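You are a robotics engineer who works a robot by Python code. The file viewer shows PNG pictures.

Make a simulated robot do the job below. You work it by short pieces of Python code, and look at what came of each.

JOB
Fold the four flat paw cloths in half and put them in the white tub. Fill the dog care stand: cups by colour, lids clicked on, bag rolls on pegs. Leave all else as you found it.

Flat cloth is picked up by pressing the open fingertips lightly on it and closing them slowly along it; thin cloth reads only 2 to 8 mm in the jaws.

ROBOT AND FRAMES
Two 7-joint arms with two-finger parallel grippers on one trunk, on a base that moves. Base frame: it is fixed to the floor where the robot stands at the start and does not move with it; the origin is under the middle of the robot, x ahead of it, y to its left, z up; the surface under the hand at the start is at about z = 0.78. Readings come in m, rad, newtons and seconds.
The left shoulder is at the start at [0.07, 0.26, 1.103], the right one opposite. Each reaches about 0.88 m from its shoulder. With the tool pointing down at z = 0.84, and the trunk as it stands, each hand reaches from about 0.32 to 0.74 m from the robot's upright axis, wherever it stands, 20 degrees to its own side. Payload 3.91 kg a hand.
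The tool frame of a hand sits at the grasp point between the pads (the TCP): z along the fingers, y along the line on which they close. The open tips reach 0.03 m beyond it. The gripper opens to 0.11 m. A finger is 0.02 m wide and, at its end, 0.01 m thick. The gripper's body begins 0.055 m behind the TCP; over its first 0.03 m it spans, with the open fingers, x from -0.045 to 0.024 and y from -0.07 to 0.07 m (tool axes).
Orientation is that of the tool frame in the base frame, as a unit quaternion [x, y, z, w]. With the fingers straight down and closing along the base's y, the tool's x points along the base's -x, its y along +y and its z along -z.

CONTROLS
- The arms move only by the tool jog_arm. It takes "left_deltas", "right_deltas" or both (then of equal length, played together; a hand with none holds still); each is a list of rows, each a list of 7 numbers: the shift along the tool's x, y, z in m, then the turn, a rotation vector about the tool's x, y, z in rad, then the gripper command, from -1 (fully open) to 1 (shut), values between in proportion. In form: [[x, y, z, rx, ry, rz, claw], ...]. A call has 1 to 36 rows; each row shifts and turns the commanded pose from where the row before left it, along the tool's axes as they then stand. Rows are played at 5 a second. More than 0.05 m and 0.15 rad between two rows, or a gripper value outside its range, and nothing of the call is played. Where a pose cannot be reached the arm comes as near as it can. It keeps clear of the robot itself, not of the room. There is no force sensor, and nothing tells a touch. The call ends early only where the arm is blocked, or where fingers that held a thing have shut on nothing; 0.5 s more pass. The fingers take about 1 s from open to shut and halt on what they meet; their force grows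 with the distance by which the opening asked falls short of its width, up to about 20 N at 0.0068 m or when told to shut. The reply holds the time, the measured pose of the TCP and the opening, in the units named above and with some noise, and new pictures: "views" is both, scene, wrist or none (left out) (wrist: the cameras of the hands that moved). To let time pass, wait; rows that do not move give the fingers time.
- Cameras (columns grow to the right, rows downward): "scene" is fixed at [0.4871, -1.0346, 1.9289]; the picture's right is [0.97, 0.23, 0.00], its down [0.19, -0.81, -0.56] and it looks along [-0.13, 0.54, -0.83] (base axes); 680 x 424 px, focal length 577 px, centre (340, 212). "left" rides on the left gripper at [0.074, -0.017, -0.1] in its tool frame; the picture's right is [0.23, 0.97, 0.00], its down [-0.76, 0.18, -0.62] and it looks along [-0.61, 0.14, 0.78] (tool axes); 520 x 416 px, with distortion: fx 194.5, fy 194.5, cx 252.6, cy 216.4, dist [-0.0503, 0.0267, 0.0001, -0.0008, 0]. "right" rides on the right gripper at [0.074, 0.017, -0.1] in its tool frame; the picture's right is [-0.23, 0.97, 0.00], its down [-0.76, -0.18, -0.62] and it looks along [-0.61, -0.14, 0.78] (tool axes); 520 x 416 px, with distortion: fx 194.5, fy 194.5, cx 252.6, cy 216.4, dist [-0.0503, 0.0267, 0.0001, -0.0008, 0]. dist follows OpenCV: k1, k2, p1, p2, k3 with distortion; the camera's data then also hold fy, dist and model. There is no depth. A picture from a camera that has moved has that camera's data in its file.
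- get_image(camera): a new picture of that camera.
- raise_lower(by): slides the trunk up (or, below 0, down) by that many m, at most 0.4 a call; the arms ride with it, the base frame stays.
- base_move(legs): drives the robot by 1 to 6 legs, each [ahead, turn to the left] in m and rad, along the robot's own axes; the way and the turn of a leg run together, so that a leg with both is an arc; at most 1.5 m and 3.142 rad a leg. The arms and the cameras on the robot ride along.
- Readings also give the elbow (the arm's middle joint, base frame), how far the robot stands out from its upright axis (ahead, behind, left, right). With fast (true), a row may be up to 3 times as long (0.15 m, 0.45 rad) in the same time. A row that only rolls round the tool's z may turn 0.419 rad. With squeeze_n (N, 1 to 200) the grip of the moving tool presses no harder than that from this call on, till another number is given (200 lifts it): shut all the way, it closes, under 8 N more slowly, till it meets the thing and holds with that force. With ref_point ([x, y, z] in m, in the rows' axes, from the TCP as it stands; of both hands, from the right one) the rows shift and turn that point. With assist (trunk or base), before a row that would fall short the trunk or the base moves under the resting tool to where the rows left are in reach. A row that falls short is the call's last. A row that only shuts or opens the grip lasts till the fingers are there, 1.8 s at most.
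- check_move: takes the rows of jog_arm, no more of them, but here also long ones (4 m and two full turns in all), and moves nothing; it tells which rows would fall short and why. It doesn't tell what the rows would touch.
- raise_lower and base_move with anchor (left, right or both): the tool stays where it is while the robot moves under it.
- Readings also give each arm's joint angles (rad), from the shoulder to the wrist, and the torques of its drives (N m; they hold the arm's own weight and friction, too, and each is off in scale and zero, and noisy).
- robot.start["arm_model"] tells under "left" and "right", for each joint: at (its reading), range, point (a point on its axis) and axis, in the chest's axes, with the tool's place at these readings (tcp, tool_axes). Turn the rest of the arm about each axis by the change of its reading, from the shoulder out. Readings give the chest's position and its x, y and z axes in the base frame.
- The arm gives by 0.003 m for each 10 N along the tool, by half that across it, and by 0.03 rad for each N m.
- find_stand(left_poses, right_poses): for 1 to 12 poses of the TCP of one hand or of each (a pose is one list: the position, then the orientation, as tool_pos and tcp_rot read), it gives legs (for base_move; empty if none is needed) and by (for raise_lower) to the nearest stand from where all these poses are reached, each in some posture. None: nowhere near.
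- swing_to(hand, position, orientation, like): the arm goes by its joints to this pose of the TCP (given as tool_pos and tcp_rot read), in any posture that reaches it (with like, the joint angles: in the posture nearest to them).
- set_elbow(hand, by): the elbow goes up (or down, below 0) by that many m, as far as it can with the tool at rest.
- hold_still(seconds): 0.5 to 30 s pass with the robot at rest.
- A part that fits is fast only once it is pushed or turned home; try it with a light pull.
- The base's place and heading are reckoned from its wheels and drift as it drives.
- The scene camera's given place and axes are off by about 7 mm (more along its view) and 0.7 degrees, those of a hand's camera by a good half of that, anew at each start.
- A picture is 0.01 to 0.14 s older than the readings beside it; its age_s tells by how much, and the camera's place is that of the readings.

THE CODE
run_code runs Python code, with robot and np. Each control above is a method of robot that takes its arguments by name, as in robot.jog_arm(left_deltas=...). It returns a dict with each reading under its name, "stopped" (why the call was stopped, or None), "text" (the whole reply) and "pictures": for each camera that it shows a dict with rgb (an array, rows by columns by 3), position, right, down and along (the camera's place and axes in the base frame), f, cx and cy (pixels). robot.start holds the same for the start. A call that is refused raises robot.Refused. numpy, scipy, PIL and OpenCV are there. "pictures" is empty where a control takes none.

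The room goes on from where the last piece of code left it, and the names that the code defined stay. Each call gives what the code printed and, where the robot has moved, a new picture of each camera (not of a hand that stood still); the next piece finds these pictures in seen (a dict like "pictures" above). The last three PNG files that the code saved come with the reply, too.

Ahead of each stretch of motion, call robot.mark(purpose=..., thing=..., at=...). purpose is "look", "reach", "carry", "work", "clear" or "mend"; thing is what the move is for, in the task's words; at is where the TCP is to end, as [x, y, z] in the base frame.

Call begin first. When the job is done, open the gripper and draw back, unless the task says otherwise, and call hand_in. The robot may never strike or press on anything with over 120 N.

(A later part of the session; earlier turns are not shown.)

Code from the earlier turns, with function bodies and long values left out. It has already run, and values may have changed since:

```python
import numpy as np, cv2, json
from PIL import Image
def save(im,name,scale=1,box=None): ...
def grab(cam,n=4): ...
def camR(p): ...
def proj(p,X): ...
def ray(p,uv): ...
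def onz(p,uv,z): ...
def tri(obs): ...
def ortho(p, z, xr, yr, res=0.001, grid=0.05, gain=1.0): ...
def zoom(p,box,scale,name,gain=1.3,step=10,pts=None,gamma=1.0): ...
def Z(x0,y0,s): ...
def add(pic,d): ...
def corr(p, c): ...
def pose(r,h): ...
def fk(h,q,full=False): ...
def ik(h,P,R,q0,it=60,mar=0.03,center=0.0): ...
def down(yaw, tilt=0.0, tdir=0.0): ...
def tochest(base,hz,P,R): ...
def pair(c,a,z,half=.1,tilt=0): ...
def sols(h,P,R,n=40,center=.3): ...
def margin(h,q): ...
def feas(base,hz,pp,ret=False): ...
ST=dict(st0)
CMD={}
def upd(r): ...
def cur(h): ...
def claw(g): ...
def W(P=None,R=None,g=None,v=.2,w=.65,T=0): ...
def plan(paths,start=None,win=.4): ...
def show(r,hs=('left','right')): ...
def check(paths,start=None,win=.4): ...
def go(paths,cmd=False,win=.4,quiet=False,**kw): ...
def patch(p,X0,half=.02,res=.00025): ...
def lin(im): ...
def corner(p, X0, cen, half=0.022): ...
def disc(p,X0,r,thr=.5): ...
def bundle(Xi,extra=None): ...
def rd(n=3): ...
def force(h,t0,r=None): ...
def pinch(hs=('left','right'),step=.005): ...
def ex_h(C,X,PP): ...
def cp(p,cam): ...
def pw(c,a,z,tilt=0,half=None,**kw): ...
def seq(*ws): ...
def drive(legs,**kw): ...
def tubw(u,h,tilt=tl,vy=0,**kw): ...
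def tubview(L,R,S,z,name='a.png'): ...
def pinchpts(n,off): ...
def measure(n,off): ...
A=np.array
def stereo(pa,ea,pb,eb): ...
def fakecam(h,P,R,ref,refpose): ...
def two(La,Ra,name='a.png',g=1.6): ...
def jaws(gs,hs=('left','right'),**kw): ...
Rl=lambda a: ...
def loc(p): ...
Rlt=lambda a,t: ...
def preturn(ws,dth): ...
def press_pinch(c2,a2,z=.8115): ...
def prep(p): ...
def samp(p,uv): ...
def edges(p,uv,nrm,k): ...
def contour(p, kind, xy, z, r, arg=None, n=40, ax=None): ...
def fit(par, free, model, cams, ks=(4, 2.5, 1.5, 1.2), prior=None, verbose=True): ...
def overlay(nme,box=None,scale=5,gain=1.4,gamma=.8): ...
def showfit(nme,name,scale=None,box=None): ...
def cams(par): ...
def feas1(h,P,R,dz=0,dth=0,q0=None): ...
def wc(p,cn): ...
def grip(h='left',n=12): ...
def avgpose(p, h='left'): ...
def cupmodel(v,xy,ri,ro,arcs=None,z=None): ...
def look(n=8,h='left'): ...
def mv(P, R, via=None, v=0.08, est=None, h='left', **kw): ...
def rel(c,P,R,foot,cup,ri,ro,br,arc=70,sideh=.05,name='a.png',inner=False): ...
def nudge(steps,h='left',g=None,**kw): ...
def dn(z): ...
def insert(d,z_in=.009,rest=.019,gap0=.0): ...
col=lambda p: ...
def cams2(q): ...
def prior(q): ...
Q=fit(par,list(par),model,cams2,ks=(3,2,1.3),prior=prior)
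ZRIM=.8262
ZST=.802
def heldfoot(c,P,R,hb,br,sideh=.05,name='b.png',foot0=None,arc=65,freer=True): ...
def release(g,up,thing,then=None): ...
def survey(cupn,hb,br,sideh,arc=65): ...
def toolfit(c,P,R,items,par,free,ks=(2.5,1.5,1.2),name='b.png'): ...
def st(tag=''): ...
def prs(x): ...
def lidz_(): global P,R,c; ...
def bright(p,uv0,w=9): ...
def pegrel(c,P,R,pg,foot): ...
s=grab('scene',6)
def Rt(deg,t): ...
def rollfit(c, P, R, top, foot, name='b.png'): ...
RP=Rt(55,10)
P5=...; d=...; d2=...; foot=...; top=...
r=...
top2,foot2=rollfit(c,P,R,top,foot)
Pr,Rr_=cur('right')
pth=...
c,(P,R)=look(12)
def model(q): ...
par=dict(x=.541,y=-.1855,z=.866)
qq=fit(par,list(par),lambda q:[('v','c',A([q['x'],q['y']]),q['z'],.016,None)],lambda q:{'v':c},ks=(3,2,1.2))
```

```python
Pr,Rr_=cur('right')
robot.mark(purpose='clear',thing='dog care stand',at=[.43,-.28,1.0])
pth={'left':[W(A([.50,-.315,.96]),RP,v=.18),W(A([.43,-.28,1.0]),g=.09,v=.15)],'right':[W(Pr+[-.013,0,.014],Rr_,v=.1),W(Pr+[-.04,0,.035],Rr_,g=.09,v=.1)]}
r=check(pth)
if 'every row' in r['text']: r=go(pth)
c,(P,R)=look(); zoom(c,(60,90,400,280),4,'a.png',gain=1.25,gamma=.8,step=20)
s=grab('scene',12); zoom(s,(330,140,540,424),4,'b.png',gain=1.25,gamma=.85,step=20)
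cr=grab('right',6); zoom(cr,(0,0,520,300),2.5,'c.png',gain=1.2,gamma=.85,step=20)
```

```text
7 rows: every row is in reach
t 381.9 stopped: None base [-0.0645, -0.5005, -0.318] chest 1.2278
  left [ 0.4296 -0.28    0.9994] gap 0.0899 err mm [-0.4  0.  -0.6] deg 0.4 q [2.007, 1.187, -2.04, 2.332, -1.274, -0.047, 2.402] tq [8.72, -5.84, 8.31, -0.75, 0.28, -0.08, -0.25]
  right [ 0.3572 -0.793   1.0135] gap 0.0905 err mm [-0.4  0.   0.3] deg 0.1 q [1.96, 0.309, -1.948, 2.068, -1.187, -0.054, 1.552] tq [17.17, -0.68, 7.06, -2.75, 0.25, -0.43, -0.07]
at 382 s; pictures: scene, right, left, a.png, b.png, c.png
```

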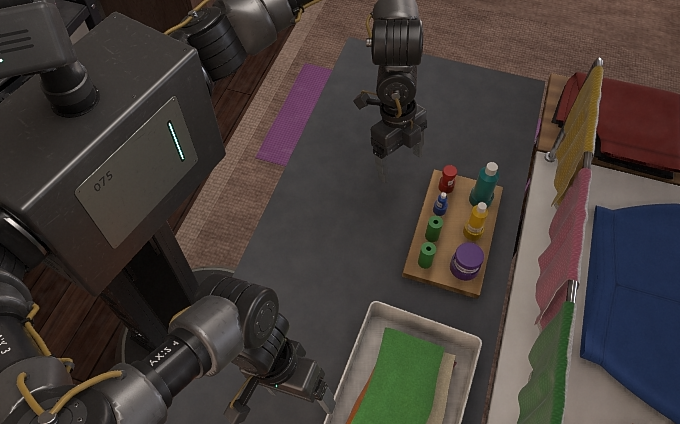

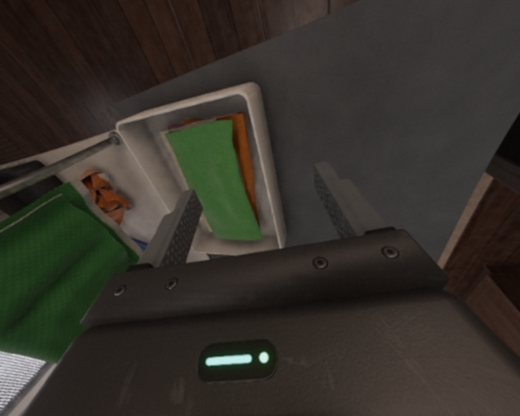

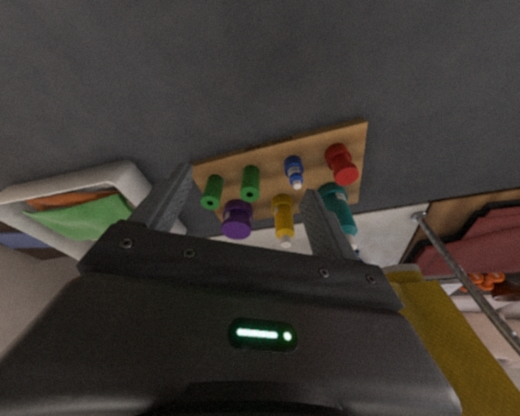

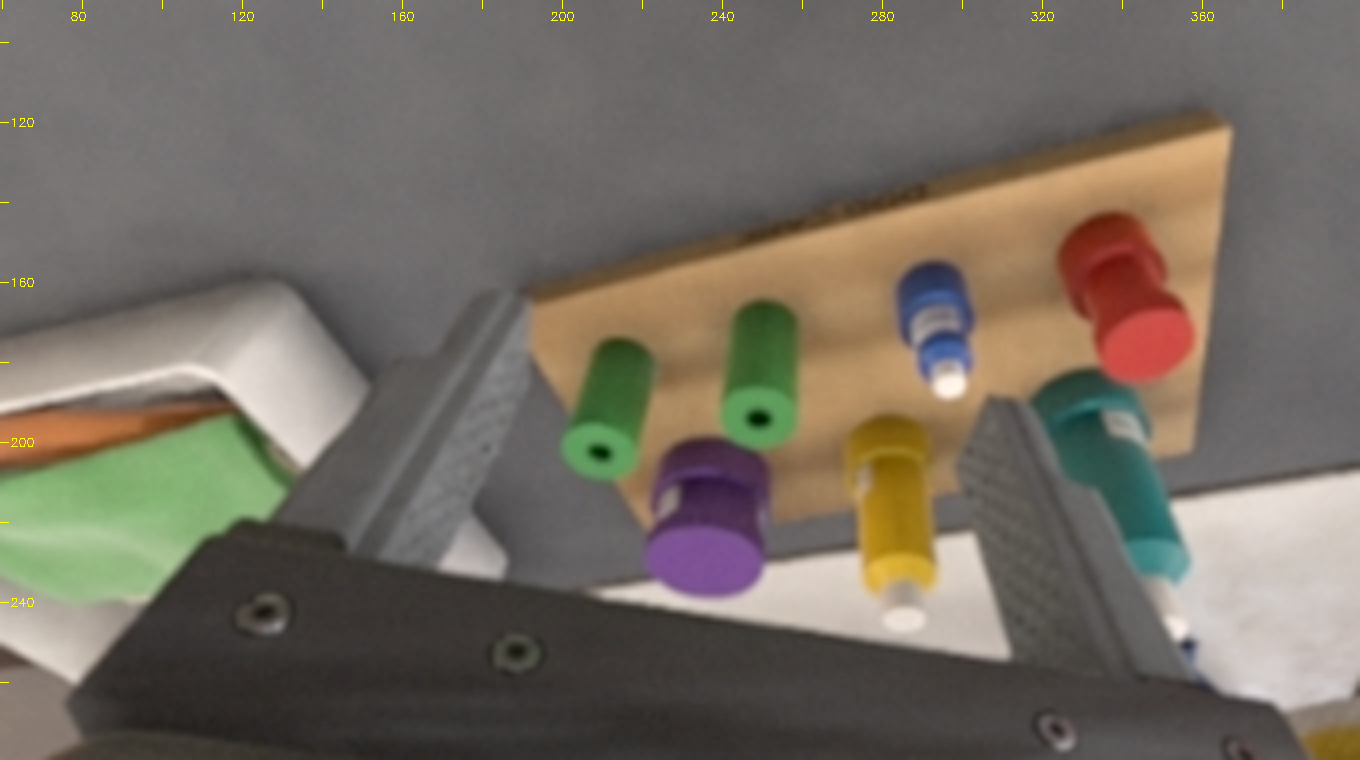

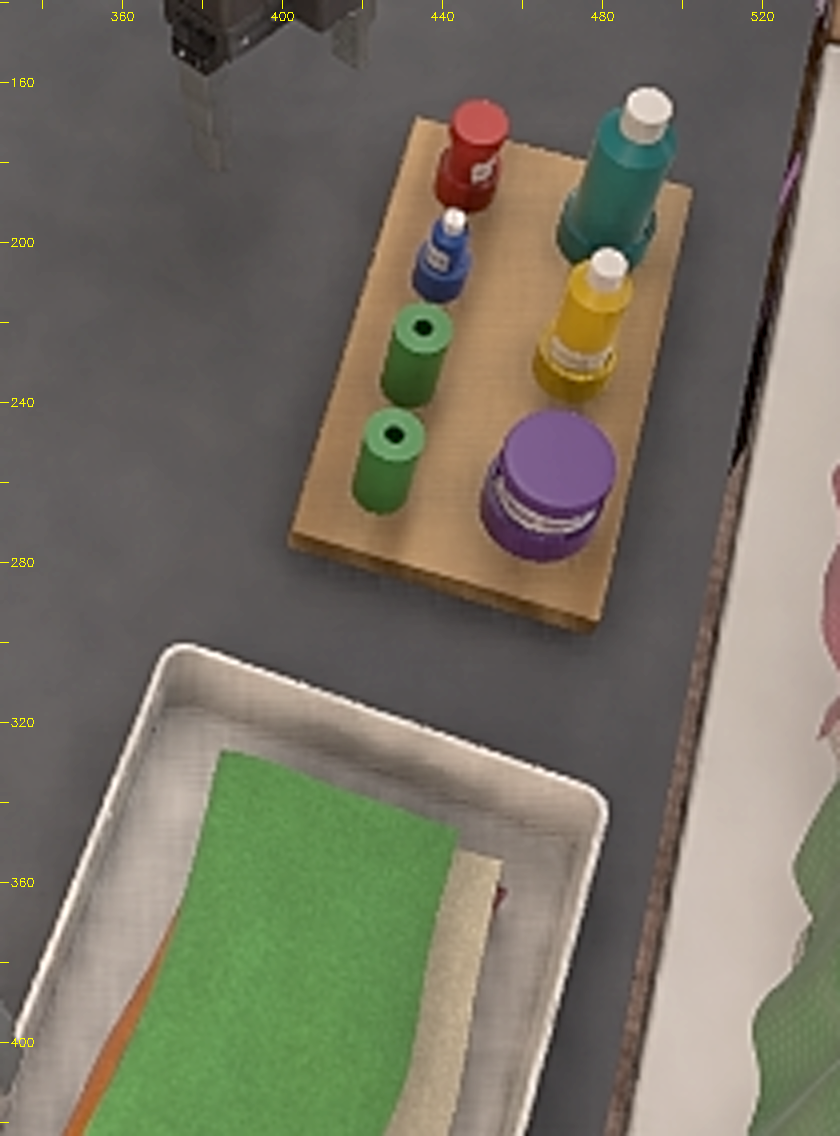

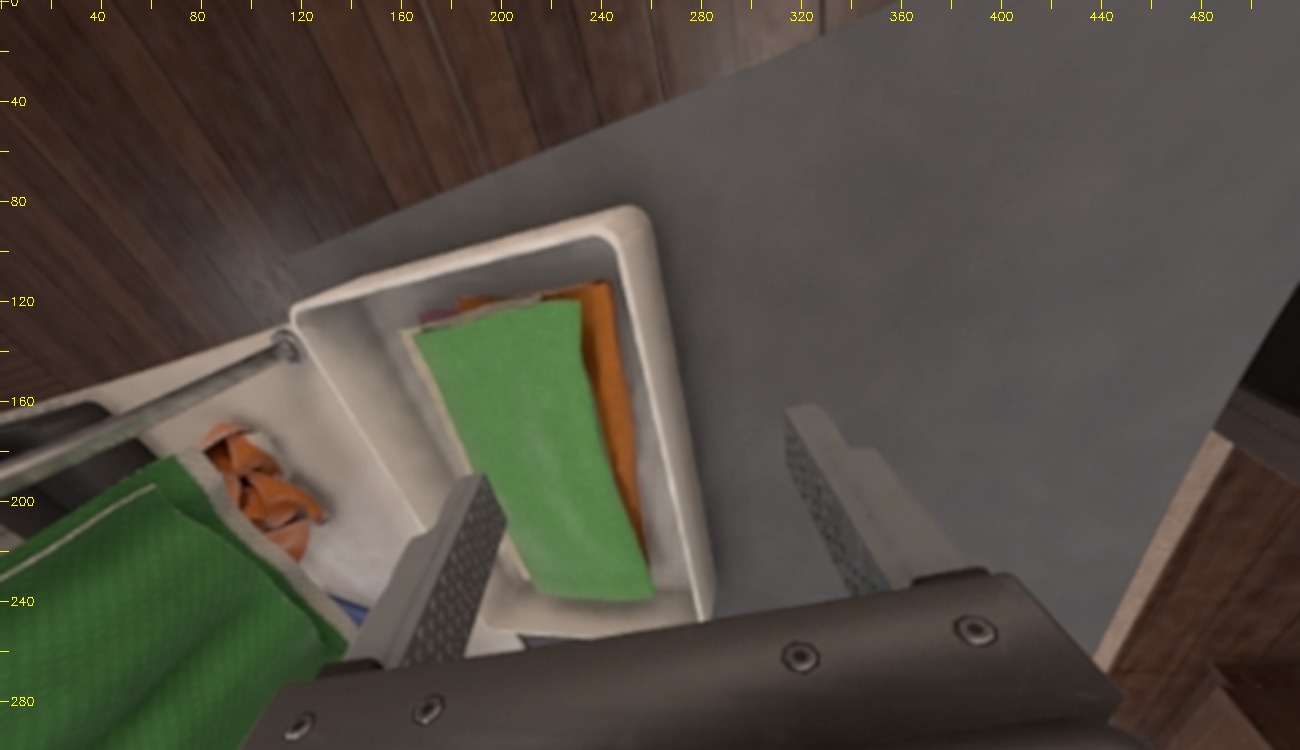

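```python
s0=robot.start['pictures']['scene']['rgb']; s1=s['rgb']
Image.fromarray(np.vstack([cv2.resize(x,None,fx=1.7,fy=1.7,interpolation=cv2.INTER_CUBIC) for x in (s0,s1)])).save('a.png')
df=np.abs(cv2.GaussianBlur(s0,(0,0),1).astype(int)-cv2.GaussianBlur(s1,(0,0),1).astype(int)).max(2)
Image.fromarray(cv2.resize(np.clip(df*4,0,255).astype(np.uint8),None,fx=1.7,fy=1.7)).save('b.png')
```

```text
at 382 s; pictures: a.png, b.png
```

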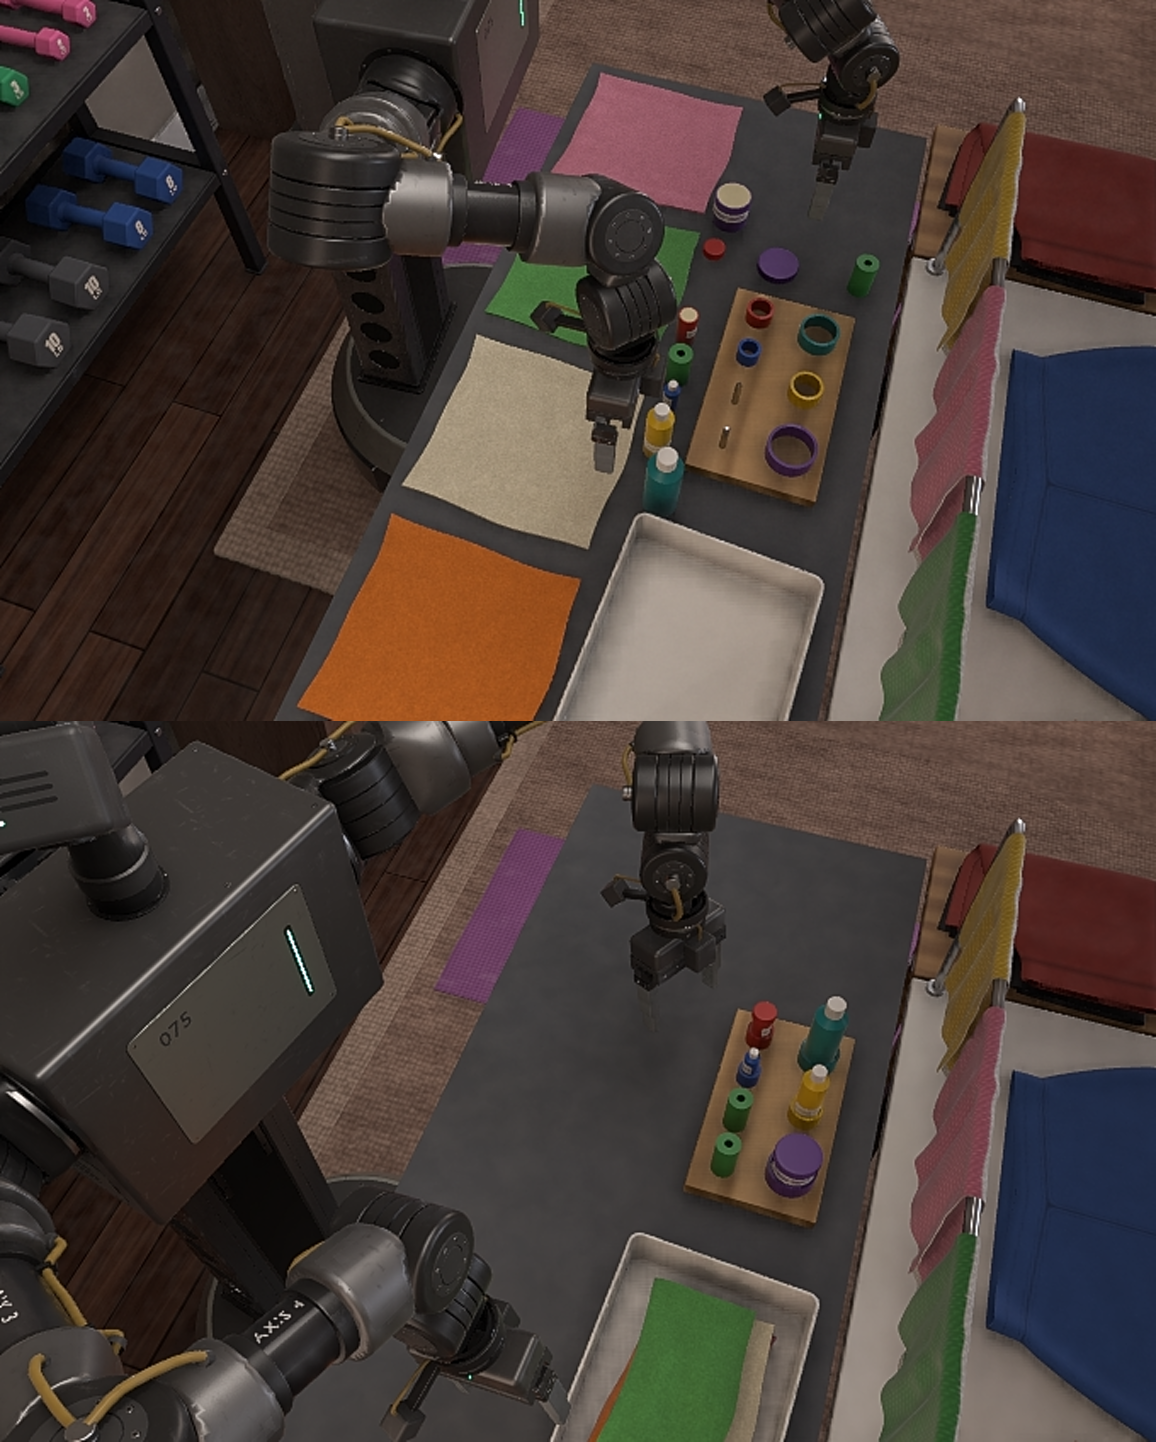

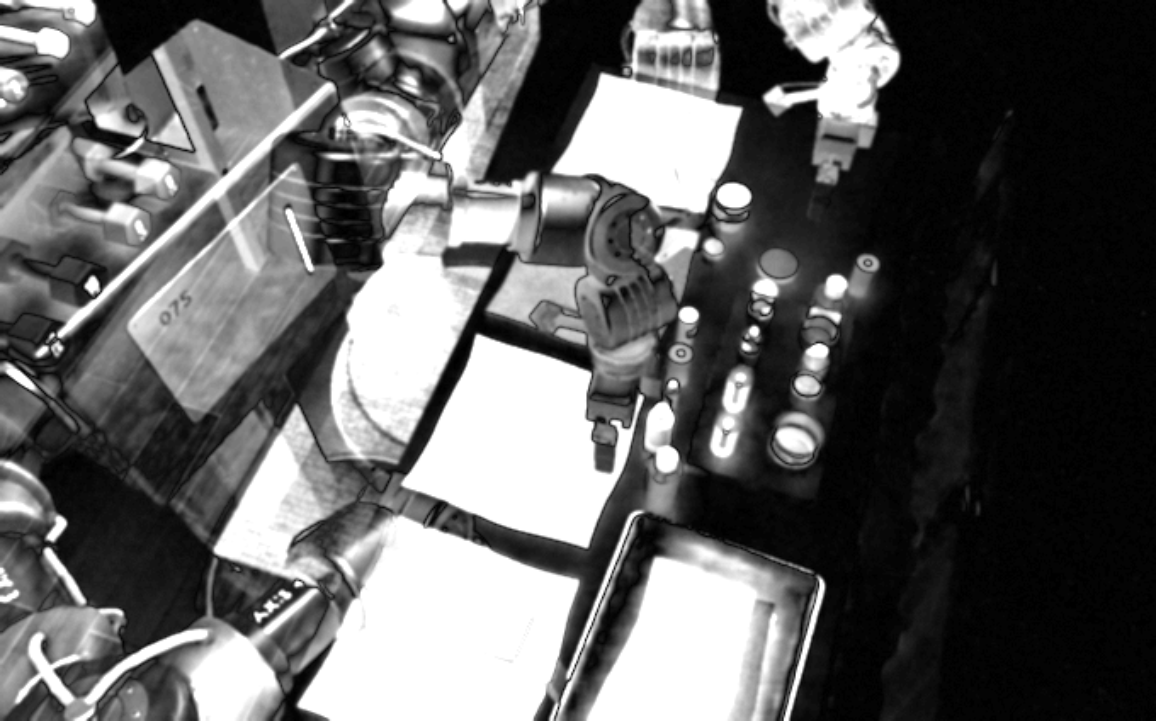

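Request:
hand_in()

```text
Handed in.
```

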